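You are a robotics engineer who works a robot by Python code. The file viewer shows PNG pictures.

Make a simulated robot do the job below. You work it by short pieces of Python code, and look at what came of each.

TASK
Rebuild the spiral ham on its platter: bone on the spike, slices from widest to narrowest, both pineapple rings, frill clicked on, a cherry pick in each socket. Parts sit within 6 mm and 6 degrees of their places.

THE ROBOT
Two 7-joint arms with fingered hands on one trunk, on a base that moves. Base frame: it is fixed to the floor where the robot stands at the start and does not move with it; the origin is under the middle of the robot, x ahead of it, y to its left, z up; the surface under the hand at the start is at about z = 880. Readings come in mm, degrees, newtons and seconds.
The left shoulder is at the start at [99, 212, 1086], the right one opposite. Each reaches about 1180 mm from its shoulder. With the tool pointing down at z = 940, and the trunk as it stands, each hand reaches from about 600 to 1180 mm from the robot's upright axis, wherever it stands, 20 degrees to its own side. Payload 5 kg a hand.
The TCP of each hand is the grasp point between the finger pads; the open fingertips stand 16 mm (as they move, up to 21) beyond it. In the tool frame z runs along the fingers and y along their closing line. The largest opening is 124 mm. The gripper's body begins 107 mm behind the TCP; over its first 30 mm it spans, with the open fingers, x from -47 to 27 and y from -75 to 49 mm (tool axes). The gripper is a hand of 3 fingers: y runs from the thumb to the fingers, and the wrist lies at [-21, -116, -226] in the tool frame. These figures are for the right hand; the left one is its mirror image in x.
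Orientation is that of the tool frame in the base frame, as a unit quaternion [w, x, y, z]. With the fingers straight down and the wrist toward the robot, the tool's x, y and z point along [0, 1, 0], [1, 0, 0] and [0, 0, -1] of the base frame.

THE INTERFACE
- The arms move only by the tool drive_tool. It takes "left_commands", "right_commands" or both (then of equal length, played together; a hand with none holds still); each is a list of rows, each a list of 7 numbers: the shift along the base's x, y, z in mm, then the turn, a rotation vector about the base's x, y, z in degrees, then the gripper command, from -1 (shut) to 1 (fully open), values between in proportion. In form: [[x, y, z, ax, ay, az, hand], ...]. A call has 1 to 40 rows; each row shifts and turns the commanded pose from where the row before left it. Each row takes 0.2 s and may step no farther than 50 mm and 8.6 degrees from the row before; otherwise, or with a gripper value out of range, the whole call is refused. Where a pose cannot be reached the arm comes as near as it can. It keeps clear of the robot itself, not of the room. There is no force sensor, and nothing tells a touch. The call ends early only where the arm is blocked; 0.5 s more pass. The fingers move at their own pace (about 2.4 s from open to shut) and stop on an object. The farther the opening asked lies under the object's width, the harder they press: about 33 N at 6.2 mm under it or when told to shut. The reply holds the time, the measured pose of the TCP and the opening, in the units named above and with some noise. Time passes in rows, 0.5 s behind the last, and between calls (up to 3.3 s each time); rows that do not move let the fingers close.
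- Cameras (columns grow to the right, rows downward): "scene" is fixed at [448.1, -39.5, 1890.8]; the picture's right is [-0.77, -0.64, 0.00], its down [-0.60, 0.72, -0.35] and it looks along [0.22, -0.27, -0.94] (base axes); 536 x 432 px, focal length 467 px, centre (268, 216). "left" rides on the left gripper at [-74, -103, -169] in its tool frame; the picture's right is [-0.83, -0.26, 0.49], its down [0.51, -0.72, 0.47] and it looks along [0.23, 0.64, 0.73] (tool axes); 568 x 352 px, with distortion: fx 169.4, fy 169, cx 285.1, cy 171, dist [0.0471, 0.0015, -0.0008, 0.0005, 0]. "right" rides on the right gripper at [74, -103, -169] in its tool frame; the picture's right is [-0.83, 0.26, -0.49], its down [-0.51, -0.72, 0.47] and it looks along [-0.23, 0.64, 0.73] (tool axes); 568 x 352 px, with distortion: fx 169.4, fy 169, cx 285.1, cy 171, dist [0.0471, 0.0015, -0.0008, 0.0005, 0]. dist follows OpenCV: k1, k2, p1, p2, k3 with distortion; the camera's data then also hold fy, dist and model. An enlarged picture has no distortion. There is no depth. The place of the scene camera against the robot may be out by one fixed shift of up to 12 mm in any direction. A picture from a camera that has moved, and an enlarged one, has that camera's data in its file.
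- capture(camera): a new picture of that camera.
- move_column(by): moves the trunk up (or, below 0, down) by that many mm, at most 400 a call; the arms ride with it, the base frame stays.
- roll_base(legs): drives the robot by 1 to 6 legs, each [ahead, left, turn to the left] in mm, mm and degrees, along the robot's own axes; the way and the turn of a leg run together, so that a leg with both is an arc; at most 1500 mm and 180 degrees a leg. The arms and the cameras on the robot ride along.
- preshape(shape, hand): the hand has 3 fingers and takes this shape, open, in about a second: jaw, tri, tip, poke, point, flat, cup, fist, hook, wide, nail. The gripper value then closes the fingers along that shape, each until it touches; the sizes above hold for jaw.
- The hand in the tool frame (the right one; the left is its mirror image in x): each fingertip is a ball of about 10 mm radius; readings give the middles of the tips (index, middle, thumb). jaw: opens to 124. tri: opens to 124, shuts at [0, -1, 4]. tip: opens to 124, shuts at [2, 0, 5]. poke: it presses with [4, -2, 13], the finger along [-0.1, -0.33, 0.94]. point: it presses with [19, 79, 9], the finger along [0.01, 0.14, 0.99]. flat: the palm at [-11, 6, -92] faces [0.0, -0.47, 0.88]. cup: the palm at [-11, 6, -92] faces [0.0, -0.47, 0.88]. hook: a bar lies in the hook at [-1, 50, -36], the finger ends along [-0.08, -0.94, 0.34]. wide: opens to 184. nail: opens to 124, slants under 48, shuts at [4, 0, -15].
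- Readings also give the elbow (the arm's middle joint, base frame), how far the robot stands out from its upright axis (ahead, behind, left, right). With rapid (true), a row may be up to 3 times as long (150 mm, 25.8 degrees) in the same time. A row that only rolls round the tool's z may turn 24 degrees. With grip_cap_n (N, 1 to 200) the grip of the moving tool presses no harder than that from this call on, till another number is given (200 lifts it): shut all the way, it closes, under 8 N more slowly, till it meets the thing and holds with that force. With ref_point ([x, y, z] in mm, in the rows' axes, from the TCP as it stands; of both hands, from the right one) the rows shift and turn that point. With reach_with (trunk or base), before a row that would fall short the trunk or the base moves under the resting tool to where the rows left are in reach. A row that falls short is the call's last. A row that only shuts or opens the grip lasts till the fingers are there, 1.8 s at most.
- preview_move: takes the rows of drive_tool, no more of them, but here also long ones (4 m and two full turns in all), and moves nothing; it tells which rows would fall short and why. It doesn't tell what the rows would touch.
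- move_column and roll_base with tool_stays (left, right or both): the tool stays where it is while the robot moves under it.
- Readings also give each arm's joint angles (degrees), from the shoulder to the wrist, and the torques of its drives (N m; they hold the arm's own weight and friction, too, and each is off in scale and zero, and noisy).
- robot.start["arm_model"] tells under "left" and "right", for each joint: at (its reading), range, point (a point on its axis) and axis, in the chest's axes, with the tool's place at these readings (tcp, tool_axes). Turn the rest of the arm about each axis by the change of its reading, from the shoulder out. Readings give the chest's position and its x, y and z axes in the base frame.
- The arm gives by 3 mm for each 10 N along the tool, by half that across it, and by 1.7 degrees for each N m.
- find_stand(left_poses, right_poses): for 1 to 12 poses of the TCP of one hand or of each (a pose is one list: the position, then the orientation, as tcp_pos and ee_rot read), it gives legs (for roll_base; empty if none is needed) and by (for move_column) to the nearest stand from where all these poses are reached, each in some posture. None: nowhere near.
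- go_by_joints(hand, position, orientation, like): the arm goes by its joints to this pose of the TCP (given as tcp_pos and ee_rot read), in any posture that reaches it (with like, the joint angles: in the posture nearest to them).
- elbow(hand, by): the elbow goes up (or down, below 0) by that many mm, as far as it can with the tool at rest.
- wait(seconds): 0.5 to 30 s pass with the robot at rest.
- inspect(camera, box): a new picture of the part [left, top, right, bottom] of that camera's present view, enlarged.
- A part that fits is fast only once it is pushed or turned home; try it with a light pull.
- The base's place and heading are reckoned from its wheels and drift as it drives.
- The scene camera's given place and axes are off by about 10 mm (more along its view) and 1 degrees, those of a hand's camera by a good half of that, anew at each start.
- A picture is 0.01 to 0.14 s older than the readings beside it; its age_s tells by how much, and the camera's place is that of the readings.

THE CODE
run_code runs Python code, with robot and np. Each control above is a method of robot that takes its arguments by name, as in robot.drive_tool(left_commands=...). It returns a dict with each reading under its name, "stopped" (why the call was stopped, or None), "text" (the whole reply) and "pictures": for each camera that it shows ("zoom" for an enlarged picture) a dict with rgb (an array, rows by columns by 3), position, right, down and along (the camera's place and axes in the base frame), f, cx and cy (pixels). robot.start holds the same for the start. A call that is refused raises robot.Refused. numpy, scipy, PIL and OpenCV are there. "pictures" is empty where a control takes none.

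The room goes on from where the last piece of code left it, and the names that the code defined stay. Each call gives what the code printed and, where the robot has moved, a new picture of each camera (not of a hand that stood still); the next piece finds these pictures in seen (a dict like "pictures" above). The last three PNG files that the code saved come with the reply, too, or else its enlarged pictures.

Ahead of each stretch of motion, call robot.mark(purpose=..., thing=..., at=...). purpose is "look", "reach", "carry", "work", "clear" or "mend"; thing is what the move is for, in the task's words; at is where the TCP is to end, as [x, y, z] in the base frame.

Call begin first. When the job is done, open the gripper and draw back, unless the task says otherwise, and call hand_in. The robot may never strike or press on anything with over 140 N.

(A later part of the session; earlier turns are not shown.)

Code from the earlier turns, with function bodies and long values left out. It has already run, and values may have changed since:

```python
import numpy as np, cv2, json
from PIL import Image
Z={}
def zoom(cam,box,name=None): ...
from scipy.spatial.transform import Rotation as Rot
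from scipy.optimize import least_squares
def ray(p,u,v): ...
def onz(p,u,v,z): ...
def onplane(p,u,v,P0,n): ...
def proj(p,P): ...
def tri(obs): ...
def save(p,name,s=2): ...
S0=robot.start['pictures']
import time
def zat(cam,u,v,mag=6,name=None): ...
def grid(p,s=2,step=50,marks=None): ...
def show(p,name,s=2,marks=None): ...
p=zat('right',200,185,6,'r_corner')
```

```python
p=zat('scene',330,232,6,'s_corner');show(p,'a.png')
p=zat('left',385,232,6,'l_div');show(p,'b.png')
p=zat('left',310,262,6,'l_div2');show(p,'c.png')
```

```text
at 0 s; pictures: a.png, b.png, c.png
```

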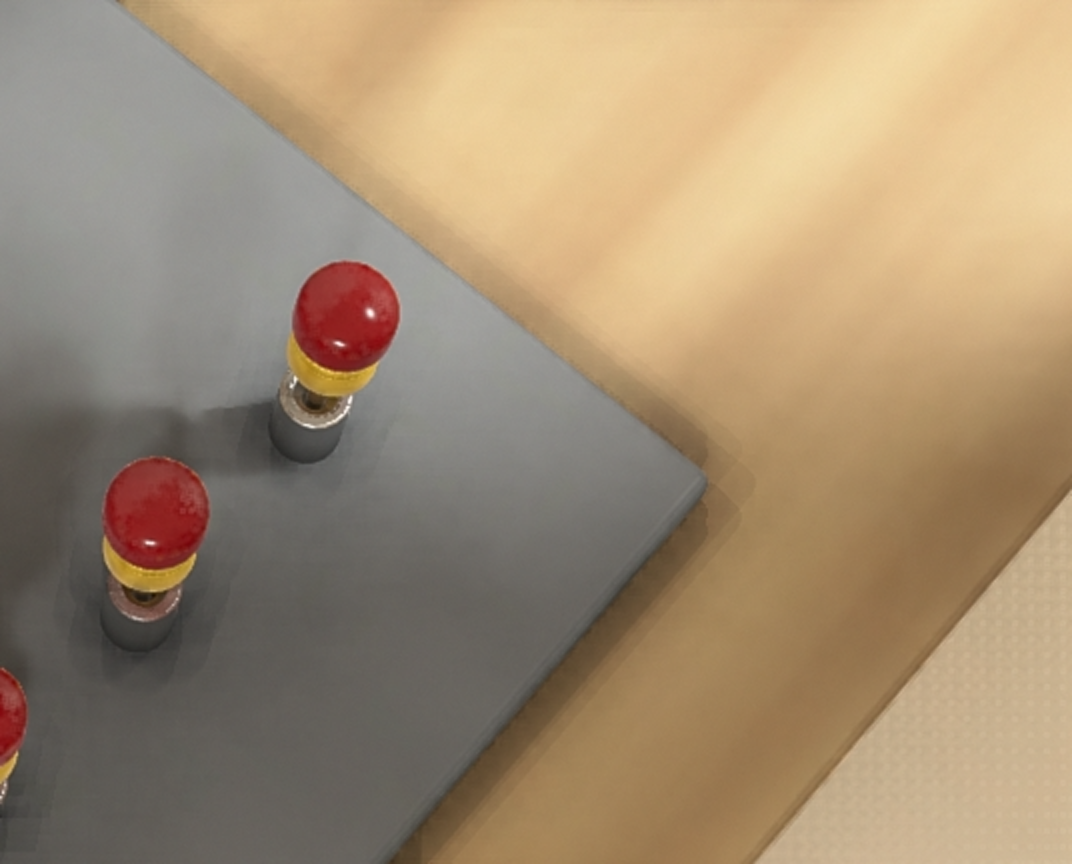

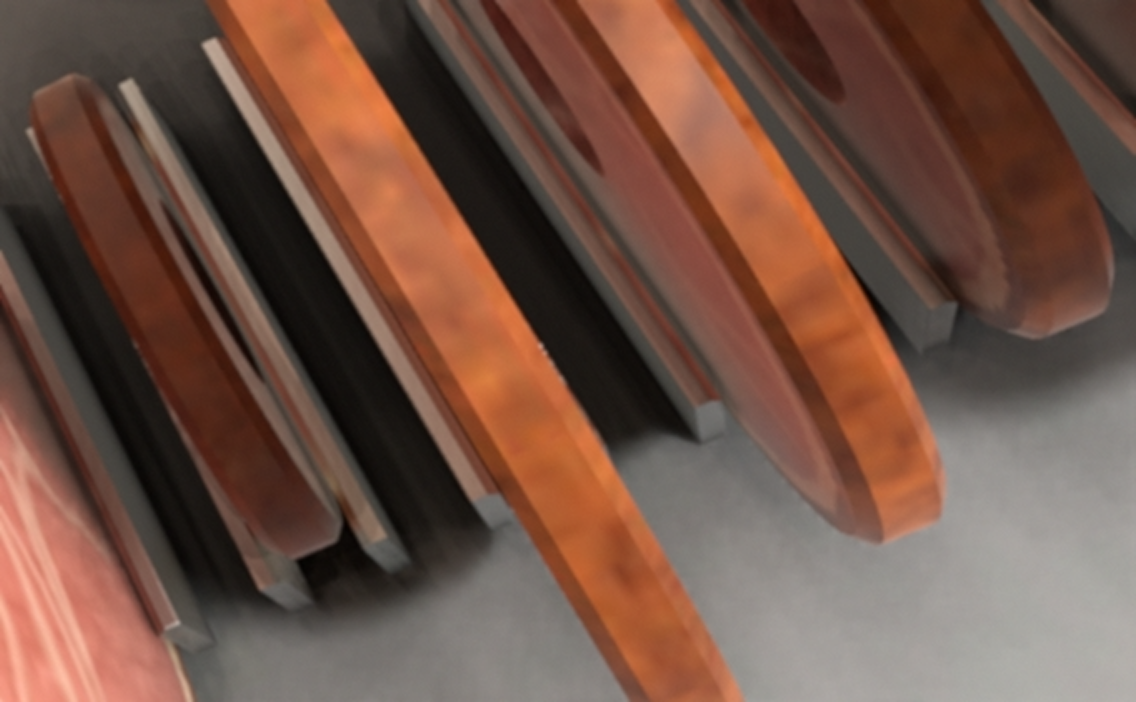

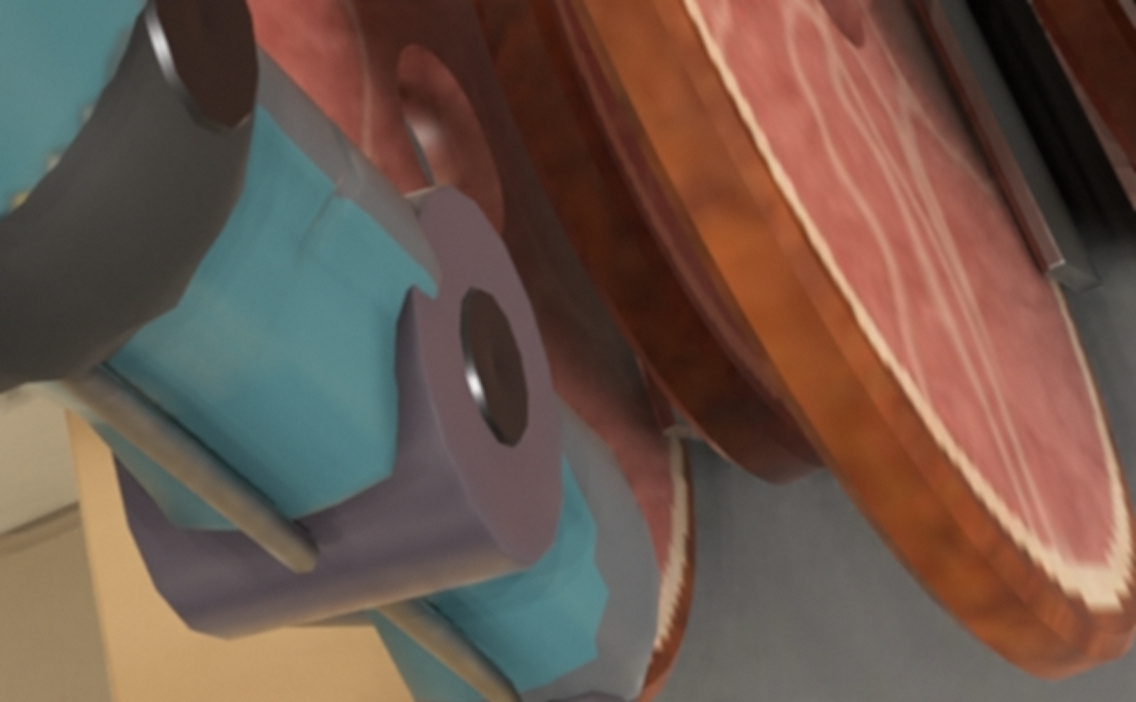

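```python
for n in Z:
    Z[n].setdefault('cam',{'s':'scene','r':'right','l':'left'}[n[0]])
OBS=[]  # (feature, picture name, U, V (2x px), sigma px(2x))
def ob(pic,sig=2.0,**kw):
    for f,(U,V) in kw.items(): OBS.append((f,pic,U/2,V/2,sig/2))
ob('s_plat',spt=(656,306),spb=(618,432),sA=(203,410),sB=(586,32),sC=(676,780))
ob('r_plat6',spt=(757,327),spb=(621,433),sA=(497,26),sC=(275,489))
ob('s_picks',3,h1=(264,753),h2=(427,566),h3=(586,385),h4=(741,208))
ob('r_picks6',h1=(184,219),h2=(455,372),h3=(710,515),h4=(950,651))
ob('s_mid',3,d6f=(612,679),d6b=(361,459),d7f=(501,787),d7b=(250,564),d8b=(139,668),d9mb=(84,720),d9b=(22,778))
ob('s_rackA',3,d9mf=(600,515),d9mb=(434,359),d9f=(560,551),d9b=(393,398),d8f=(641,479),d8b=(470,324),d7f=(711,403),d6f=(786,333))
ob('l_div',3,d6f=(941,305),d7f=(708,403),d8f=(483,497),d8b=(211,42),d9mf=(374,541),d9mb=(127,83),d9f=(270,586))
ob('s_corner',3,c1=(703,477));ob('r_corner',3,c1=(582,631))
ob('s_end',3,c3=(424,93),hf=(876,527));ob('r_end6',3,c3=(977,360),hf=(741,606))
ob('s_rings',R1=(636,387));ob('r_ring6',4,R1=(604,430))
ob('s_bone',4,bb=(692,507));ob('r_bone6',6,bb=(556,545))
CAL={c:np.zeros(6) for c in ['scene','right','left']}
def corr(p,cal=None):
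    c=(cal or CAL)[p['cam']]
    R=np.stack([p['right'],p['down'],p['along']],1)
    u,_,vt=np.linalg.svd(R);R=u@vt
    R2=R@Rot.from_rotvec(np.radians(c[3:])).as_matrix()
    q=dict(p);q['position']=np.array(p['position'])+R@c[:3];q['right'],q['down'],q['along']=R2.T
    return q
PT={}
FLAT=[['c1','c3','hf','bb'],['h1','h2','h3','h4'],['sA','sB','sC','sD'],['d6f','d6b'],['d7f','d7b'],['d8f','d8b'],['d9f','d9b','d9mf','d9mb']]
VERT=[('spt','spb')]
def ba(verbose=True):
    feats=sorted({o[0] for o in OBS})
    for f in feats:
        if f not in PT:
            oo=[(corr(Z[o[1]]),o[2],o[3]) for o in OBS if o[0]==f]
            cams={tuple(np.round(o[0]['position']/20)) for o in oo}
            PT[f]=tri(oo)[0] if len(cams)>1 else onz(*oo[0],900)
    idx={f:i for i,f in enumerate(feats)}
    pics=sorted({o[1] for o in OBS})
    x0=np.concatenate([CAL['scene'],CAL['right'],CAL['left']]+[PT[f] for f in feats])
    def res(x,det=False):
        cal={'scene':x[:6],'right':x[6:12],'left':x[12:18]};P=x[18:].reshape(-1,3)
        cp={n:corr(Z[n],cal) for n in pics}
        r=[];D=[]
        for f,n,u,v,s in OBS:
            p=cp[n];dist=np.linalg.norm(P[idx[f]]-p['position'])
            e=proj(p,P[idx[f]])[0]-[u,v]
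            s2=np.hypot(s,(0.0 if p['cam']=='scene' else 0.35)*p['f']/dist)
            r+=list(e/s2);D.append((f,n,e*dist/p['f']))
        if det: return D
        r+=list(x[:3]/[10,10,14])+list(x[3:6]/0.8)
        for k in (6,12): r+=list(x[k:k+3]/4)+list(x[k+3:k+6]/0.5)
        for g in FLAT:
            g=[f for f in g if f in idx]
            for f in g[1:]: r.append((P[idx[f],2]-P[idx[g[0]],2])/0.5)
        for a,b in VERT:
            if a in idx and b in idx: r+=list((P[idx[a],:2]-P[idx[b],:2])/0.3)
        return np.array(r)
    s=least_squares(res,x0,loss='soft_l1',f_scale=2)
    x=s.x
    CAL['scene'],CAL['right'],CAL['left']=x[:6],x[6:12],x[12:18]
    C=np.linalg.pinv(s.jac.T@s.jac);sd=np.sqrt(np.diag(C))
    for f in feats: PT[f]=x[18+3*idx[f]:21+3*idx[f]]
    if verbose:
        with np.printoptions(precision=2):
            for i,c in enumerate(['scene','right','left']): print(c,CAL[c],'sd',sd[6*i:6*i+6])
        for f in feats: print(f,PT[f],'sd',sd[18+3*idx[f]:21+3*idx[f]])
        D=res(x,True);print('rms mm',np.sqrt(np.mean([np.sum(d[2]**2) for d in D])))
        print([(f,n,e.round(1).tolist()) for f,n,e in D if np.linalg.norm(e)>0.9])
ba()
```

```text
scene [-1.91 -5.24  6.13 -0.47  0.49 -0.98] sd [6.87 6.86 7.74 0.39 0.37 0.36]
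right [-2.08  1.11 -1.26  0.2   0.39 -0.49] sd [3.56 3.91 3.89 0.3  0.25 0.31]
left [ 0.02 -1.78  0.06  0.34  0.    0.05] sd [3.76 3.51 3.96 0.48 0.46 0.41]
R1 [581.4 -90.6 915. ] sd [3.9 4.  7.7]
bb [694.3  31.5 896.1] sd [4.9 5.1 8.2]
c1 [ 519.  -401.3  896. ] sd [3.6 4.  8.2]
c3 [ 975.5 -405.9  895.9] sd [7.5 5.1 8.2]
d6b [ 899.6 -174.9  929.8] sd [6.  4.3 8.1]
d6f [ 821.  -174.3  929.8] sd [5.  4.1 8. ]
d7b [ 898.9 -141.1  932.3] sd [6.  4.4 8.2]
d7f [ 820.9 -140.9  932.3] sd [5.  4.1 8.2]
d8b [ 900.6 -108.5  929.5] sd [6.3 4.4 9.2]
d8f [ 821.6 -107.7  929.5] sd [5.1 4.2 9.2]
d9b [899.7 -74.7 933. ] sd [6.  4.6 8.3]
d9f [821.6 -74.3 933. ] sd [5.  4.4 8.3]
d9mb [899.3 -92.6 933. ] sd [6.  4.5 8.3]
d9mf [821.4 -90.9 932.9] sd [5.  4.3 8.3]
h1 [ 583.  -211.8  916.1] sd [3.7 3.5 7.6]
h2 [ 582.4 -261.1  916.1] sd [3.7 3.4 7.6]
h3 [ 581.8 -310.2  916.1] sd [3.7 3.5 7.6]
h4 [ 581.1 -359.5  916.1] sd [3.7 3.7 7.6]
hf [ 813.3 -389.9  896.2] sd [5.6 4.4 8.2]
sA [ 771.5 -505.2  927.8] sd [5.3 5.1 7.6]
sB [ 767.9 -663.7  927.8] sd [5.6 7.  7.7]
sC [ 612.5 -501.8  927.8] sd [4.  4.9 7.6]
spb [ 690.2 -583.1  907.6] sd [4.7 5.8 7.9]
spt [ 690.2 -583.1  970.4] sd [4.7 5.8 7.1]
rms mm 0.5608703699934926
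[('h1', 's_picks', [-0.6, -1.4]), ('c3', 'r_end6', [0.2, -0.9]), ('R1', 'r_ring6', [0.7, -0.6]), ('bb', 'r_bone6', [1.9, -1.0])]
at 0 s; pictures: none, as the robot has not moved
```

```python
def C(n): return corr(Z[n])
def zon(p,U,V,xy):
    o,d=ray(p,U/2,V/2); t=np.dot(np.array(xy)-o[:2],d[:2])/np.dot(d[:2],d[:2]); P=o+t*d; return P
def mmpp(p,P): return np.dot(np.array(P)-p['position'],p['along'])/p['f']/2
p=C('s_bone');b=PT['bb']
for nm,uv,w in [('top',(281,314),190),('shoulder',(355,343),245),('base',(692,507),226)]:
    P=zon(p,*uv,b[:2]);print(nm,P,w*mmpp(p,P))
p=C('s_rings')
print('ring D',251*mmpp(p,PT['R1']),'hole',103*mmpp(p,PT['R1']))
print('R2',onz(p,390/2,651/2,PT['R1'][2]),260*mmpp(p,PT['R1']))
F,e=tri([(p,394/2,172/2),(C('r_ring'),379,161)]);print('frill',F,e,155*mmpp(p,F))
p=C('s_plat');print('spike D',29*mmpp(p,PT['spt']),'socket',52*mmpp(p,PT['sC']),28*mmpp(p,PT['sC']))
print('platter edge',[np.linalg.norm((onz(p,U/2,V/2,PT['spb'][2])-PT['spb'])[:2]) for U,V in [(147,410),(620,37),(640,860),(900,160)]])
p=C('r_picks6');print('pick stick',27*mmpp(p,PT['h3']),'holder',86*mmpp(p,PT['h3']),'cherry',122*mmpp(p,PT['h3']+[0,0,30]))
print('pick top',zon(p,737,385,PT['h3'][:2]), tri([(p,737/2,385/2),(C('s_picks'),597/2,303/2)]))
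# slice ends, scene
for nm,pic,a,b_,y in [('S2','s_end',(205,145),(745,728),0),('S5','s_mid',(250,-5),(875,628),0)]:
    pass
p=C('s_end')
y2=PT['d6f'][1]-4*33.3-3.5
for uv in [(408,425),(505,515),(182,200),(715,738)]: print(onplane(p,uv[0]/2,uv[1]/2,[0,y2,0],[0,1,0]))
```

```text
top [ 694.5   31.  1076.6] 18.670646832660328
shoulder [ 694.6   30.6 1050. ] 24.83986358689196
base [694.3  31.4 896.7] 26.941620174013515
ring D 71.1830044256696 hole 29.210555600971983
R2 [585.1   6.4 915. ] 73.73538307041471
frill [671.4 -89.1 931.9] [0.9, 0.9] 44.089379630662776
spike D 7.344659055916772 socket 13.191680766131448 7.103212720224626
platter edge [np.float64(126.28337808979697), np.float64(124.6112967162243), np.float64(125.19521159448769), np.float64(118.05371452740259)]
pick stick 5.120068806878657 holder 16.308367310798687 cherry 21.848653556240585
pick top [ 582.6 -311.7  961.9] (array([ 584.1, -311.5,  960.3]), [0.6, 0.6])
[ 874.7 -311.   983.5]
[ 846.8 -311.   976.6]
[ 937.3 -311.  1008.6]
[ 788. -311.  944.]
at 0 s; pictures: none, as the robot has not moved
```

```python
AM=robot.start['arm_model']
ST={'last':robot.start}
def q2R(q): return Rot.from_quat([q[1],q[2],q[3],q[0]]).as_matrix()
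def R2q(R):
    x,y,z,w=Rot.from_matrix(R).as_quat(); return [float(w),float(x),float(y),float(z)]
def chest():
    r=ST['last']; return np.array(r['chest position'],float),np.array(r['chest axes'],float).T
def fk(h,q,full=False):
    m=AM[h];R=np.eye(3);t=np.zeros(3);pts=[];ax=[]
    for i in range(7):
        a=np.array(m['axis'][i]);a=a/np.linalg.norm(a);p=np.array(m['point'][i])
        pts.append(R@p+t);ax.append(R@a)
        Ri=Rot.from_rotvec(a*np.radians(q[i]-m['at'][i])).as_matrix()
        t=t+R@(p-Ri@p);R=R@Ri
    cp,cR=chest()
    P=cR@(R@np.array(m['tcp'])+t)+cp;RR=cR@R@np.array(m['tool_axes']).T
    if full: return P,RR,np.array(pts)@cR.T+cp,np.array(ax)@cR.T
    return P,RR
def ik(h,P,R,q0,it=60,cen=0.02):
    q=np.array(q0,float);rg=np.array(AM[h]['range']);mid=rg.mean(1);half=(rg[:,1]-rg[:,0])/2
    for k in range(it):
        p,Rr,pts,ax=fk(h,q,True)
        e=np.concatenate([(P-p)/300,Rot.from_matrix(R@Rr.T).as_rotvec()])
        J=np.concatenate([np.cross(ax,p-pts).T/300,ax.T])
        Jp=J.T@np.linalg.inv(J@J.T+1e-4*np.eye(6))
        g=-((q-mid)/half)**5*cen
        dq=Jp@e+(np.eye(7)-Jp@J)@g*(k<it-5)
        n=np.abs(dq).max()
        if n>0.3:dq*=0.3/n
        q=np.clip(q+np.degrees(dq),rg[:,0]+2,rg[:,1]-2)
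    p,Rr,pts,ax=fk(h,q,True)
    return q,np.linalg.norm(P-p),np.degrees(np.linalg.norm(Rot.from_matrix(R@Rr.T).as_rotvec())),pts
def RZY(z,y):
    z=np.array(z,float);z/=np.linalg.norm(z);y=np.array(y,float);y-=z*(y@z);y/=np.linalg.norm(y)
    return np.stack([np.cross(y,z),y,z],1)
for h in ['left','right']:
    print(fk(h,robot.start[h+'_joint angles'],True)[2])
q0=robot.start['right_joint angles']
def seq(h,q,poses,n=12):
    P0,R0=fk(h,q)
    for nm,P,R in poses:
        P=np.array(P,float);rv=Rot.from_matrix(R@R0.T).as_rotvec();worst=0;qs=q.copy() if hasattr(q,'copy') else q
        for s in np.linspace(0,1,n+1)[1:]:
            q,e,a,pts=ik(h,P0+(P-P0)*s,Rot.from_rotvec(rv*s).as_matrix()@R0,q,it=15,cen=0.1);worst=max(worst,e)
        print(nm,q,'err',round(worst,1),round(e,1),round(a,1),'elbow',pts[3],'wrist',pts[5])
        P0,R0=P,R
    return q
dn=[0,0,-1]
q1=seq('right',np.array(q0),[('bone',[694,31,1040],RZY(dn,[1,0.3,0])),('spike',[690,-583,1130],RZY(dn,[1,0,0]))])
for nm,y in [('+y',[0,1,0]),('-y',[0,-1,0])]:
  for tilt in [0,30]:
    z=[np.sin(np.radians(tilt)),0,-np.cos(np.radians(tilt))]
    print('--',nm,tilt)
    q2=seq('right',q1,[('S5',[860,-215,1040],RZY(z,y))])
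    seq('right',q2,[('S12',[860,15,1000],RZY(z,y))])
    for zn,zz in [('+x',[1,0,0]),('-y',[0,-1,0]),('+y',[0,1,0])]:
        if (nm,zn) in [('+y','+y'),('-y','-y')]: continue
        seq('right',q2,[('  top'+zn,np.array([690,-583,1110])-60*np.array(zz),RZY(zz,dn)),('  low'+zn,np.array([690,-583,950])-60*np.array(zz),RZY(zz,dn))])
```

```text
[[  98.8  128.8 1086. ]
 [  98.8  212.6 1086. ]
 [ 238.8  241.5 1073.1]
 [ 573.1  283.  1066.9]
 [ 651.5  195.4 1152.9]
 [ 746.   -12.2 1348.3]
 [ 779.1  -12.2 1304.4]]
[[  98.8 -127.1 1086. ]
 [  98.8 -210.8 1086. ]
 [  93.7 -353.2 1069. ]
 [ 105.4 -689.6 1056.1]
 [ 197.9 -656.  1163.7]
 [ 368.4 -516.8 1367.9]
 [ 401.4 -516.8 1324. ]]
bone [-20.1 145.   74.2 115.2  82.2 -65.6  69.7] err 18.6 18.6 2.0 elbow [ 446.7 -456.9 1306.5] wrist [ 594.3  -40.8 1268.9]
spike [  4.8 100.4  56.4  95.3  92.7 -77.4  14.3] err 0.0 0.0 0.0 elbow [ 176.2 -676.  1174.5] wrist [ 574.3 -604.3 1355.5]
-- +y 0
S5 [-37.1 140.2  82.8  65.8 133.3 -81.8 -63.9] err 0.0 0.0 0.0 elbow [ 474.  -489.8 1193.8] wrist [ 881.3 -330.7 1265.5]
S12 [-42.1 145.   87.1  70.6 126.2 -69.8 -48.7] err 119.9 119.9 9.1 elbow [ 503.2 -455.8 1167.8] wrist [ 879.2 -228.5 1225.1]
  top+x [   0.6   73.1   66.3  125.6   76.2  -72.2 -159.1] err 0.0 0.0 0.0 elbow [  47.9 -678.1  989.8] wrist [ 404.5 -561.7 1225.7]
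  low+x [ -24.6   68.4   65.6  128.5   64.   -49.  -155.3] err 0.0 0.0 0.0 elbow [ -21.  -667.7 1001.8] wrist [ 404.5 -561.7 1065.7]
  top-y [  -0.9  139.    31.7  102.2   82.9 -101.8  -51.8] err 0.0 0.0 0.0 elbow [ 348.6 -510.2 1365.6] wrist [ 711.3 -297.5 1225.7]
  low-y [-14.8 137.6  31.7 104.8  76.1 -96.4 -39.9] err 0.0 0.0 0.0 elbow [ 402.3 -519.6 1292.7] wrist [ 711.3 -297.5 1065.7]
-- +y 30
S5 [-29.6 127.6  74.4  91.1 122.6 -50.5 -69.1] err 0.0 0.0 0.0 elbow [ 393.9 -568.8 1208.4] wrist [ 765.6 -330.7 1245.9]
S12 [-34.6 145.   77.1  92.9 105.6 -41.2 -43.5] err 10.6 10.6 0.8 elbow [ 490.4 -456.6 1214.4] wrist [ 767.  -110.5 1206.4]
  top+x [  -0.4   73.2   67.   125.6   76.3  -71.9 -159. ] err 0.0 0.0 0.0 elbow [  46.6 -678.4  991.9] wrist [ 404.5 -561.7 1225.7]
  low+x [ -24.6   68.4   65.6  128.5   64.   -49.  -155.3] err 0.0 0.0 0.0 elbow [ -21.  -667.7 1002. ] wrist [ 404.5 -561.7 1065.7]
  top-y [  -1.   139.    31.8  102.2   82.8 -101.9  -51.9] err 0.0 0.0 0.0 elbow [ 348.7 -510.7 1365. ] wrist [ 711.3 -297.5 1225.7]
  low-y [-14.8 137.6  31.7 104.8  76.1 -96.4 -39.9] err 0.0 0.0 0.0 elbow [ 402.3 -519.6 1292.7] wrist [ 711.3 -297.5 1065.7]
-- -y 0
S5 [ -27.9  145.    69.3   77.6   87.4 -113.   131.1] err 95.6 95.6 8.4 elbow [ 474.2 -457.7 1254.5] wrist [ 839.8 -207.8 1266.1]
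S12 [ -34.5  145.    75.6   76.5   93.1 -113.   150.4] err 289.3 289.3 26.0 elbow [ 490.4 -456.7 1214.3] wrist [ 852.2 -201.5 1230.8]
  top+x [  69.3   36.9   37.   125.9   48.6 -113.   170. ] err 32.5 32.5 10.0 elbow [ 325.1 -515.3  792.2] wrist [ 402.6 -559.6 1226.2]
  low+x [  56.1   19.2   46.1  128.5   38.6 -110.6  159.4] err 28.6 0.0 0.0 elbow [ 273.8 -392.2  677.7] wrist [ 404.5 -561.7 1065.7]
  top+y [ -26.   112.1   63.    43.4  149.8 -113.    79. ] err 8.8 8.8 2.0 elbow [ 292.2 -641.9 1169.5] wrist [ 668.7 -868.6 1225.8]
  low+y [ -42.1  108.9   66.3   47.8  150.  -105.2   69.2] err 5.5 0.0 0.0 elbow [ 284.3 -652.7 1109.8] wrist [ 668.7 -868.5 1065.7]
-- -y 30
S5 [-22.8 145.   64.5  98.7  72.3 -99.4 157.6] err 14.9 14.9 1.4 elbow [ 458.7 -458.7 1284.2] wrist [ 730.7 -113.8 1225.9]
S12 [ -38.5  145.    81.4   93.5   68.9 -113.   170. ] err 244.7 244.7 19.1 elbow [ 497.9 -456.1 1190. ] wrist [ 764.6 -102.4 1194.4]
  top+x [  8.6  71.   60.3 126.2  74.9 -75.2 170. ] err 25.2 25.2 29.9 elbow [  56.  -673.2  965.5] wrist [ 400.5 -561.  1220.4]
  low+x [  56.1   19.2   46.1  128.5   38.6 -110.6  159.4] err 21.7 0.0 0.0 elbow [ 273.8 -392.2  677.7] wrist [ 404.5 -561.7 1065.7]
  top+y [ -26.1  112.1   63.1   43.4  149.8 -113.    79. ] err 8.9 8.9 2.0 elbow [ 292.2 -641.9 1169.4] wrist [ 668.7 -868.6 1225.8]
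  low+y [ -42.1  108.9   66.3   47.8  150.  -105.2   69.2] err 5.5 0.0 0.0 elbow [ 284.3 -652.7 1109.8] wrist [ 668.7 -868.5 1065.7]
at 0 s; pictures: none, as the robot has not moved
```

```python
rng=np.random.default_rng(0)
def fams(h,P,R,n=25):
    rg=np.array(AM[h]['range']);out=[]
    for k in range(n):
        q,e,a,pts=ik(h,np.array(P,float),R,rng.uniform(rg[:,0]*.8,rg[:,1]*.8),it=70,cen=0.3)
        if e<0.5 and a<0.3:
            m=np.minimum(q-rg[:,0],rg[:,1]-q).min()
            if not any(np.abs(q-o[0]).max()<25 for o in out): out.append((q,m,pts[3]))
    return sorted(out,key=lambda o:-o[1])
def tz(t): return [np.sin(np.radians(t)),0,-np.cos(np.radians(t))]
t0=time.time()
for nm,P,R in [('bone',[694,31,1040],RZY(dn,[1,0.3,0])),('spike',[690,-583,1130],RZY(dn,[1,0,0])),
  ('S5 0',[860,-215,1040],RZY(tz(0),[0,1,0])),('S5 30',[845,-215,1030],RZY(tz(30),[0,1,0])),('S12 0',[860,15,1000],RZY(tz(0),[0,1,0])),('S12 30',[845,15,1000],RZY(tz(30),[0,1,0])),('S1 30',[845,-350,980],RZY(tz(30),[0,1,0])),
  ('top-y',[690,-523,1110],RZY([0,-1,0],dn)),('low-y',[690,-523,950],RZY([0,-1,0],dn)),('top+x',[630,-583,1110],RZY([1,0,0],dn)),('low+x',[630,-583,950],RZY([1,0,0],dn))]:
    print(nm)
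    for q,m,el in fams('right',P,R,14): print('   ',q.round(0),round(m),el.round(0))
print(time.time()-t0)
```

```text
bone
    [ 139.   34.  -81.  115. -107.   84. -115.] 29 [ 504. -449. 1182.]
    [127.  31. -68. 115.  67. -94.  62.] 21 [ 524. -432. 1108.]
spike
    [  5. 100.  56.  95.  93. -77.  14.] 38 [ 176. -676. 1175.]
    [122.  79. -50.  95.  83. -89.  14.] 26 [ 220. -675. 1099.]
    [147.  -9.  80.  95. -74. -99. -84.] 14 [ 544. -173. 1260.]
    [150.  -9.  84.  95. 103.  95.  95.] 14 [ 534. -169. 1283.]
S5 0
    [134.  40. -80.  66. -58.  88. 121.] 27 [ 485. -489. 1146.]
    [126.  38. -64.  66. 112. -94. -56.] 21 [ 498. -477. 1099.]
    [-38. 140.  84.  66. 132. -82. -63.] 7 [ 475. -490. 1189.]
    [-27. 143.  62.  66. -32.  76. 109.] 4 [ 463. -475. 1254.]
    [155. -19. 121.  66.  86. 106.  55.] 4 [ 513.  -86. 1293.]
S5 30
    [116.  51. -57.  94. -83.  71. 121.] 44 [ 422. -563. 1050.]
    [114.  50. -53.  94.  95. -73. -59.] 42 [ 427. -557. 1035.]
    [-14. 131.  50.  94. -40.  40. 101.] 16 [ 370. -552. 1286.]
S12 0
    [133.  25. -84.  68. -61.  74. 133.] 37 [ 545. -378. 1145.]
    [122.  22. -63.  68. 102. -85. -43.] 30 [ 556. -357. 1068.]
S12 30
    [114.  31. -58.  96.  79. -70. -40.] 45 [ 521. -429. 1017.]
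    [118.  33. -64.  96. -98.  66. 140.] 32 [ 518. -441. 1045.]
    [-34. 145.  77.  96. 104. -41. -41.] 2 [ 489. -458. 1217.]
S1 30
    [115.  61. -62.  89. -73.  68. 104.] 47 [ 356. -615. 1052.]
    [105.  57. -46.  89. 100. -75. -74.] 40 [ 368. -600. 1007.]
    [-32. 117.  72.  89. 128. -53. -84.] 30 [ 336. -620. 1167.]
    [-12. 124.  42.  89. -31.  45.  83.] 23 [ 332. -594. 1257.]
top-y
    [ 95. -14.  24. 102.  94.  98.  22.] 9 [ 517. -107.  876.]
    [  -0.  140.   31.  102.   83. -101.  -52.] 7 [ 348. -507. 1369.]
    [  0. 140.  30. 102. -96. 100. 128.] 7 [ 348. -503. 1374.]
low-y
    [  77.   -9.   18.  105.  -73. -101. -146.] 14 [ 437. -150.  751.]
    [ 79. -13.  23. 105. 103.  96.  33.] 10 [ 442. -116.  764.]
    [-15. 137.  32. 105.  76. -97. -40.] 10 [ 402. -521. 1291.]
    [ -15.  137.   32.  105. -104.   97.  140.] 10 [ 402. -521. 1292.]
top+x
    [   1.   73.   66.  126. -104.   72.   21.] 18 [  49. -678.  989.]
    [105. 110. -55. 126. -96.  49.  25.] 18 [ -19. -671. 1153.]
    [ -11.   74.   75.  126.   77.  -69. -158.] 14 [  34. -681. 1013.]
    [ 152.  -13.   91.  126.  116.  100. -111.] 10 [ 527. -141. 1292.]
    [ 151.  -13.   90.  126.  -64. -101.   70.] 10 [ 530. -141. 1284.]
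low+x
    [ -27.   69.   67.  128.   64.  -48. -155.] 16 [ -22. -669. 1010.]
    [ 54. 123. -45. 128.  21. -13. -88.] 16 [  48. -626. 1321.]
    [ 48. 127. -43. 128.  -3. -12. -61.] 16 [  70. -608. 1353.]
    [   1.   61.   50.  128. -117.   61.   17.] 16 [  -0. -644.  905.]
    [ 104.  110.  -76.  129. -119.   32.   38.] 15 [ -17. -673. 1143.]
    [145.  -8. 107. 128. -51. -96.  56.] 15 [ 555. -179. 1231.]
4.732105016708374
at 0 s; pictures: none, as the robot has not moved
```

```python
p=zoom('left',[0,60,340,352]);p['cam']='left';Z['l_room']=p;show(p,'a.png')
p=zoom('scene',[0,200,260,432]);p['cam']='scene';Z['s_left']=p;show(p,'b.png')
print(p['f'])
```

```text
869.0
at 0 s; pictures: a.png, b.png
```

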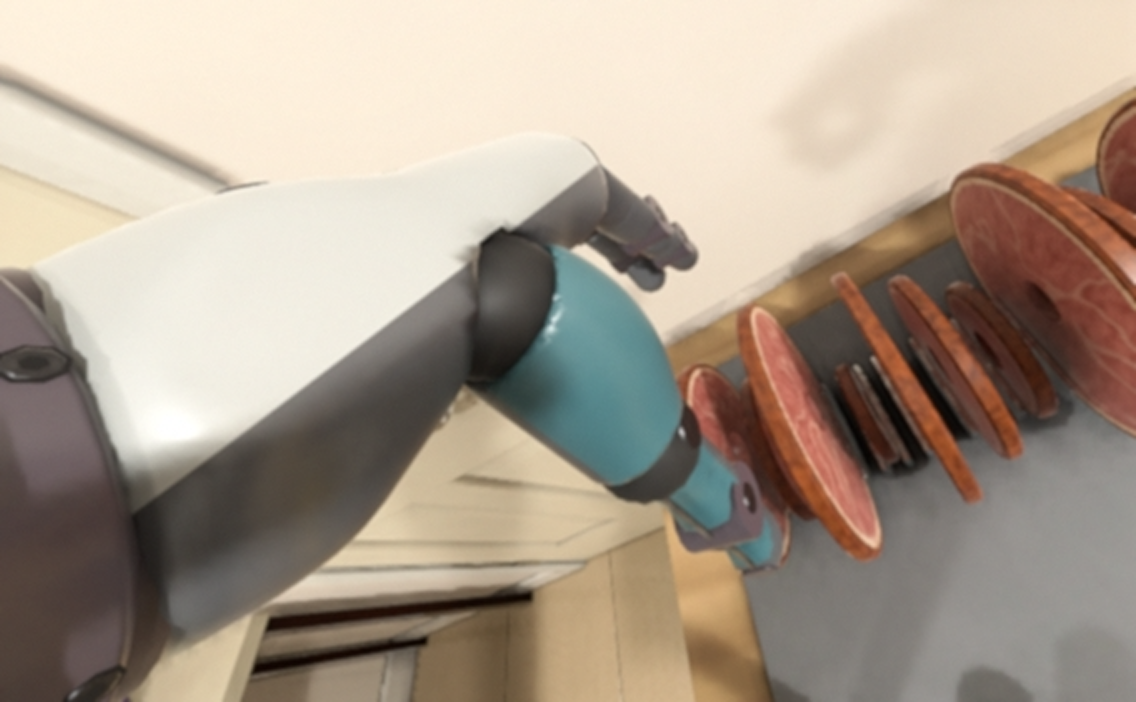

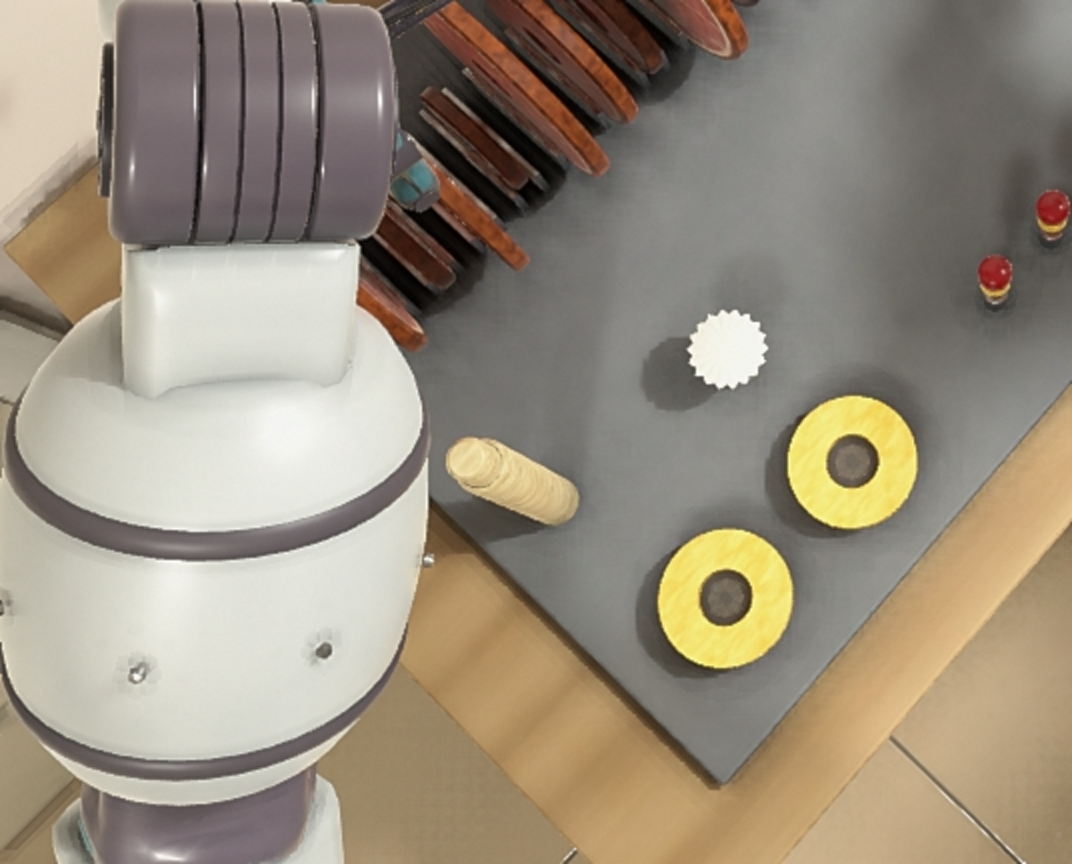

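```python
p=C('l_room')
for uv in [(665,528),(582,565),(532,597),(428,640),(415,700),(268,618),(250,700),(510,700),(625,700)]: print(uv,onz(p,uv[0]/2,uv[1]/2,0))
p=C('s_left')
for uv in [(5,248),(400,660),(600,860),(722,783),(95,160)]: print(uv,onz(p,uv[0]/2,uv[1]/2,888))
print(onz(p,0,150,0),onz(p,35,165,0),onz(p,0,420,0),onz(p,40,385,0))
ql=np.array(robot.start['left_joint angles'])
def yawd(a): return [np.cos(np.radians(a)),np.sin(np.radians(a)),0]
def camof(h,P,R):
    if h=='left': o=[-74,-103,-169];a=np.array([[-0.83,-0.26,0.49],[0.51,-0.72,0.47],[0.23,0.64,0.73]])
    else: o=[74,-103,-169];a=np.array([[-0.83,0.26,-0.49],[-0.51,-0.72,0.47],[-0.23,0.64,0.73]])
    d=dict(S0[h]);d['position']=np.array(P)+R@o;d['right'],d['down'],d['along']=a@R.T;return d
for P,z,y in [([700,230,1100],dn,yawd(-70)),([750,220,1100],dn,yawd(-70)),([720,200,1080],[0,-.4,-1],yawd(-60)),([740,220,1080],[0.2,-.5,-1],yawd(-50))]:
    R=RZY(z,y);seq('left',ql,[('park',P,R)]);c=camof('left',P,R);print(c['position'],proj(c,[[690,-583,900],[690,-583,1100],[860,-200,1000]]).tolist())
```

```text
(665, 528) [1069.8  707.6    0. ]
(582, 565) [1072.2 1048.4    0. ]
(532, 597) [1046.2 1274.2    0. ]
(428, 640) [1057.8 1798.1    0. ]
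(415, 700) [ 901.6 1828.4    0. ]
(268, 618) [1448.1 3063.1    0. ]
(250, 700) [1134.2 2986.2    0. ]
(510, 700) [ 808.8 1366.7    0. ]
(625, 700) [721.  929.8   0. ]
(5, 248) [1041.8  140.   888. ]
(400, 660) [699.4 145.6 888. ]
(600, 860) [547.4 145.3 888. ]
(722, 783) [524.9  77.  888. ]
(95, 160) [1044.4   71.4  888. ]
[1522.   343.5    0. ] [1438.7  315.1    0. ] [1091.3  684.2    0. ] [1082.2  592.1    0. ]
park [122.7  55.3 -54.8 100.7 108.6 -87.6 -20.2] err 0.0 0.0 0.0 elbow [ 395.9  589.4 1088.6] wrist [ 680.5  346.1 1325.5]
[ 595.2  301.5 1269. ] [[315.2044150418228, 45.72995479504421], [295.2939781816644, -14.237340244630104], [261.7436999037409, 99.99711767899605]]
park [123.8  50.2 -56.3  92.8 106.3 -88.3 -23.4] err 0.0 0.0 0.0 elbow [ 428.5  561.2 1092.2] wrist [ 730.5  336.1 1325.5]
[ 645.2  291.5 1269. ] [[326.4865416738224, 40.008683422008744], [308.71794333223005, -24.698231170232532], [274.0522924643489, 95.47656236259961]]
park [105.1  56.8 -40.5 103.8 108.9 -71.3 -10.1] err 0.0 0.0 0.0 elbow [ 371.5  600.1 1010.2] wrist [ 677.   385.5 1248.7]
[ 602.8  307.7 1218.9] [[368.5699910315549, 101.24256213242035], [363.56230556523815, 51.58806131578258], [302.5255621290982, 128.91517077072595]]
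park [ 99.8  62.5 -38.4 108.9 102.5 -57.5  -4.2] err 0.0 0.0 0.0 elbow [ 327.4  626.5 1004.4] wrist [ 643.4  406.5 1223.6]
[ 589.3  313.  1195.3] [[425.5730913202076, 103.75377858660325], [422.3113540643532, 48.01668677643694], [340.7659840116821, 131.61920828649534]]
at 0 s; pictures: none, as the robot has not moved
```

```python
CMD={h:dict(P=np.array(robot.start[h+'_tcp_pos'],float),R=RZY(dn,[1,0,0]),g=1.0) for h in ['left','right']}
def G(w): return float(np.clip(w/62-1,-1,1))
def W(P=None,R=None,g=None,v=45,w=7.5,hold=0): return dict(P=P,R=R,g=g,v=v,w=w,hold=hold)
def plan(h,wps,T=2.0):
    c=CMD[h];Ps=[c['P']];Rs=[c['R']];gs=[c['g']];ts=[0.]
    for w in wps:
        P=Ps[-1] if w['P'] is None else np.array(w['P'],float);R=Rs[-1] if w['R'] is None else w['R'];g=gs[-1] if w['g'] is None else w['g']
        d=max(np.linalg.norm(P-Ps[-1])/w['v'],np.degrees(Rot.from_matrix(R@Rs[-1].T).magnitude())/w['w'],w['hold'],1e-3)
        Ps.append(P);Rs.append(R);gs.append(g);ts.append(ts[-1]+d)
    from scipy.spatial.transform import Slerp
    n=int(np.ceil(ts[-1]+T-1e-6));ts=np.array(ts)*(n-T)/ts[-1]
    sl=Slerp(ts,Rot.from_matrix(np.array(Rs)));Ps=np.array(Ps)
    out=[]
    for k in range(1,n+1):
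        tt=np.clip(k-np.linspace(0,T,21),0,ts[-1])
        P=np.array([np.interp(tt,ts,Ps[:,i]).mean() for i in range(3)]);R=sl(tt).mean().as_matrix()
        out.append((P,R,float(np.interp(min(k,ts[-1]),ts,gs))))
    return out
def rows_of(h,poses):
    P0,R0=CMD[h]['P'],CMD[h]['R'];rows=[]
    for P,R,g in poses:
        rows.append([float(x) for x in list(P-P0)+list(np.degrees(Rot.from_matrix(R@R0.T).as_rotvec()))+[g]]);P0,R0=P,R
    return rows
def status(r,hs=('left','right')):
    for h in hs:
        P=np.array(r[h+'_tcp_pos']);R=q2R(r[h+'_ee_rot'])
        with np.printoptions(precision=2):
            print(h,'P',P,'err',P-CMD[h]['P'],'rot err',np.degrees(Rot.from_matrix(R@CMD[h]['R'].T).as_rotvec()),'w',r[h+'_gripper_width'])
        print('   q',np.array(r[h+'_joint angles']).round(0),'elbow',r[h+'_elbow'],'tips',r[h+'_fingertips'])
    print('t',r['t'],'stopped',r['stopped'],'chest',r['chest position'])
LOG=[]
def run(right=None,left=None,prev=False,quiet=False,**kw):
    pl={h:p for h,p in (('right',right),('left',left)) if p is not None}
    n=max(len(p) for p in pl.values())
    for h in pl: pl[h]=list(pl[h])+[pl[h][-1]]*(n-len(pl[h]))
    if prev:
        r=robot.preview_move(**{h+'_commands':rows_of(h,p[:40]) for h,p in pl.items()});print(n,'rows;',r['text']);return r
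    for i in range(0,n,40):
        r=robot.drive_tool(**{h+'_commands':rows_of(h,p[i:i+40]) for h,p in pl.items()},**kw)
        for h,p in pl.items():
            P,R,g=p[i:i+40][-1];CMD[h]=dict(P=P,R=R,g=g)
        ST['last']=r;LOG.append({k:v for k,v in r.items() if k!='pictures'})
        if r['stopped']: print('STOPPED',r['text']);break
    if not quiet: print(n,'rows');status(r,list(pl))
    return r
RLP=RZY([0.1,-.45,-1],yawd(-60));PLP=[740,290,1100]
pl=plan('left',[W([850,60,1135],RZY([0,-.1,-1],yawd(-18))),W(PLP,RLP)])
RB=RZY(dn,yawd(15))
pr=plan('right',[W([600,-200,1170],RZY(dn,yawd(8)),G(90)),W([694,31,1130],RB,G(70))])
run(right=pr,left=pl,prev=True)
seq('left',ql,[('park',PLP,RLP)]);c=camof('left',PLP,RLP);print(c['position'],proj(c,[[690,-583,900],[690,-583,1100],[860,-200,1000],[694,31,1050]]).tolist())
```

```text
15 rows; right hand would fall short: row 15 (row 15: joint 2 at its end (1 is at the shoulder); short by 5.0 mm and 0.0 degrees; the last pose is in reach with the trunk moved by 100.0 mm; with reach_with the robot looks for a place from which the rows are in reach)
left fingertips at the last pose, as now bent (base frame): [[768.0, 230.0, 1126.0], [790.0, 242.0, 1122.0], [703.0, 345.0, 1070.0]]
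right fingertips at the last pose, as now bent (base frame): [[761.0, 58.0, 1127.0], [769.0, 34.0, 1126.0], [625.0, 12.0, 1129.0]]
park [101.5  60.8 -34.   97.4 113.9 -72.8 -21.8] err 0.0 0.0 0.0 elbow [ 339.2  620.5 1008.5] wrist [ 679.3  481.5 1256.1]
[ 609.1  401.4 1222.9] [[382.7915771242448, 101.84376908704651], [375.3302504211871, 57.3920804067525], [322.768676114777, 127.93346424105783], [357.90035083324375, 133.7600894658247]]
at 0 s; pictures: scene
```

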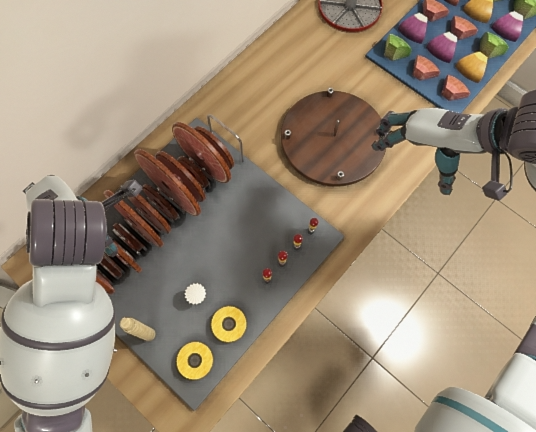

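```python
PB=np.array([685,20,1135.])
qb,e,a,pts=ik('right',PB,RB,[120,35,-58,115,67,-94,62],cen=0.0)
print(qb,e,pts[3])
for s in np.linspace(0,1,9):
    P,R,pts,_=fk('right',np.array(q0)*(1-s)+qb*s,True);print(round(s,2),P,R[:,2].round(2).tolist(),'elbow',pts[3],'wrist',pts[5])
```

```text
[ 130.4   28.2  -58.8  110.9   70.6 -103.7   59.4] 2.5668202664787205e-13 [ 532.4 -410.  1136.5]
0.0 [ 484.  -495.8 1142.3] [-0.0, -0.0, -1.0] elbow [ 105.4 -689.6 1056.1] wrist [ 368.4 -516.8 1367.9]
0.12 [ 502.9 -506.4 1101.1] [-0.01, 0.16, -0.99] elbow [ 117.3 -681.8  996.3] wrist [ 387.7 -553.3 1322.9]
0.25 [ 538.7 -486.3 1064. ] [-0.02, 0.3, -0.95] elbow [ 156.3 -665.3  943.5] wrist [ 426.4 -562.2 1279.3]
0.38 [ 586.  -435.2 1041.9] [-0.05, 0.4, -0.92] elbow [ 218.2 -640.2  908.2] wrist [ 481.  -537.4 1249.8]
0.5 [ 634.2 -357.3 1040.4] [-0.1, 0.44, -0.89] elbow [ 294.7 -606.6  898.3] wrist [ 540.3 -477.7 1243.9]
0.62 [ 671.7 -260.8 1058. ] [-0.14, 0.42, -0.9] elbow [ 375.2 -565.4  918.3] wrist [ 589.1 -386.9 1262.9]
0.75 [ 690.9 -157.4 1086.3] [-0.15, 0.33, -0.93] elbow [ 448.2 -517.8  968.2] wrist [ 613.8 -273.8 1298.9]
0.88 [ 692.5  -59.7 1114.3] [-0.1, 0.19, -0.98] elbow [ 503.3 -465.5 1043.5] wrist [ 608.5 -150.4 1336.6]
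1.0 [ 685.   20. 1135.] [-0.0, 0.0, -1.0] elbow [ 532.4 -410.  1136.5] wrist [ 578.7  -30.5 1360.5]
at 0 s; pictures: none, as the robot has not moved
```

```python
for Pm,like in [([600,-350,1165],[112,65,-50,112,80,-100,35]),([620,-300,1165],[115,58,-50,112,80,-100,35])]:
    Rm=RZY(dn,yawd(5))
    qm,e,a,pts=ik('right',np.array(Pm,float),Rm,like,cen=0.0);print(qm,e,pts[3])
    for s in np.linspace(0,1,6):
        P,R,pts,_=fk('right',np.array(q0)*(1-s)+qm*s,True);print('  ',round(s,2),P,R[:,2].round(2).tolist(),'elbow',pts[3])
```

```text
[ 122.    69.6  -40.4  120.2   85.7 -103.4   40.4] 1.6077746776921858e-13 [ 289.1 -651.1 1099.7]
   0.0 [ 484.  -495.8 1142.3] [-0.0, -0.0, -1.0] elbow [ 105.4 -689.6 1056.1]
   0.2 [ 502.3 -487.6 1127.6] [-0.0, 0.07, -1.0] elbow [ 128.1 -686.6 1031.3]
   0.4 [ 528.5 -463.7 1120.7] [-0.01, 0.12, -0.99] elbow [ 165.6 -681.1 1018.1]
   0.6 [ 557.1 -427.7 1125.3] [-0.01, 0.12, -0.99] elbow [ 211.3 -673.1 1023.6]
   0.8 [ 582.2 -386.7 1141.1] [-0.01, 0.08, -1.0] elbow [ 255.9 -662.8 1051.1]
   1.0 [ 600. -350. 1165.] [-0.0, 0.0, -1.0] elbow [ 289.1 -651.1 1099.7]
[ 124.    62.8  -42.9  120.    82.7 -105.6   45.3] 0.0 [ 340.5 -625.  1103.3]
   0.0 [ 484.  -495.8 1142.3] [-0.0, -0.0, -1.0] elbow [ 105.4 -689.6 1056.1]
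   0.2 [ 503.5 -489.8 1120.1] [-0.01, 0.1, -1.0] elbow [ 129.5 -685.  1020. ]
   0.4 [ 535.4 -459.8 1108.4] [-0.02, 0.16, -0.99] elbow [ 176.4 -676.1  998.4]
   0.6 [ 571.1 -410.7 1113.3] [-0.03, 0.17, -0.98] elbow [ 236.7 -662.8 1002.6]
   0.8 [ 601.  -352.7 1134. ] [-0.02, 0.12, -0.99] elbow [ 296.5 -645.4 1038.1]
   1.0 [ 620. -300. 1165.] [-0.0, 0.0, -1.0] elbow [ 340.5 -625.  1103.3]
at 0 s; pictures: none, as the robot has not moved
```

```python
Pm=np.array([620,-300,1160.]);Rm=RZY(dn,yawd(5))
qm,e,a,pts=ik('right',Pm,Rm,[120,60,-48,118,80,-100,43],cen=0.0);print(qm)
robot.mark(purpose='reach',thing='bone',at=[694,31,1035])
r=robot.go_by_joints(hand='right',position=Pm.tolist(),orientation=R2q(Rm),like=qm.tolist())
CMD['right']=dict(P=Pm,R=Rm,g=1.0);ST['last']=r
print(r['text']);status(r)
```

```text
[ 124.6   63.6  -44.5  120.5   82.9 -104.3   45.5]
t: 8.4
left_tcp_pos: [862.0, -35.0, 1122.7]
left_ee_rot: [0.0, 0.707, 0.707, 0.001]
left_gripper_width: 123.4
left_shape: jaw
left_fingertips: [[-8.5, 70.8, 4.6], [15.5, 70.4, 5.5], [0.6, -71.9, 2.1]]
left_joint angles: [120.6, 11.6, -47.2, 83.8, 42.2, -109.2, 47.2]
left_joint torques: [47.98, 4.22, 12.35, 5.57, -1.6, 1.63, 0.13]
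left_elbow: [573.1, 282.5, 1065.5]
right_tcp_pos: [620.4, -299.9, 1160.1]
right_ee_rot: [0.0, 0.676, 0.737, 0.001]
right_gripper_width: 123.8
right_shape: jaw
right_fingertips: [[9.1, 71.1, 3.8], [-16.1, 72.6, 5.0], [0.0, -71.7, 1.9]]
right_joint angles: [152.3, 69.8, -78.5, 120.8, 89.4, -90.7, 46.6]
right_joint torques: [21.7, -11.31, 16.45, -7.7, -0.62, 1.18, 0.3]
right_elbow: [271.5, -650.1, 1180.4]
trunk travel left (down, up): [-275.0, 288.0]
robot x, y, heading: [2.9, -0.6, 0.0]
stands out: [957.0, 297.0, 374.0, 733.0]
chest position: [82.9, -0.1, 1100.8]
chest axes: [[0.8084, 0.0, -0.5886], [0.0, 1.0, 0.0], [0.5886, 0.0, 0.8084]]
left P [ 862.   -35.  1122.7] err [-0.1  0.  -0.2] rot err [ 0.08 -0.08  0.  ] w 123.4
   q [ 121.   12.  -47.   84.   42. -109.   47.] elbow [573.1, 282.5, 1065.5] tips [[-8.5, 70.8, 4.6], [15.5, 70.4, 5.5], [0.6, -71.9, 2.1]]
right P [ 620.4 -299.9 1160.1] err [0.4 0.1 0.1] rot err [ 0.08 -0.08 -0.06] w 123.8
   q [152.  70. -78. 121.  89. -91.  47.] elbow [271.5, -650.1, 1180.4] tips [[9.1, 71.1, 3.8], [-16.1, 72.6, 5.0], [0.0, -71.7, 1.9]]
t 8.4 stopped None chest [82.9, -0.1, 1100.8]
at 8 s; pictures: scene, right
```

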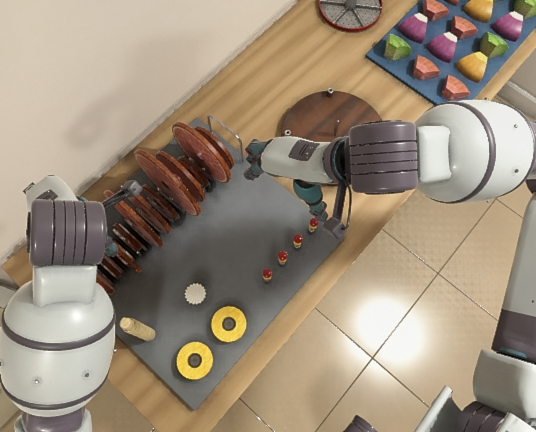

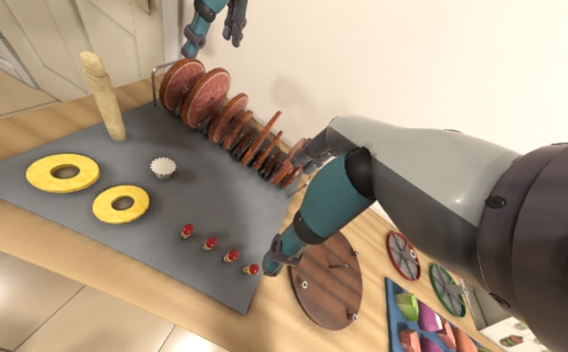

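```python
p=zat('right',330,285,4.2,'r2_plat');show(p,'a.png')
p=zat('right',222,262,3.6,'r2_picks');show(p,'b.png')
p=zat('right',110,97,3.6,'r2_bone');show(p,'c.png')
```

```text
at 8 s; pictures: a.png, b.png, c.png
```

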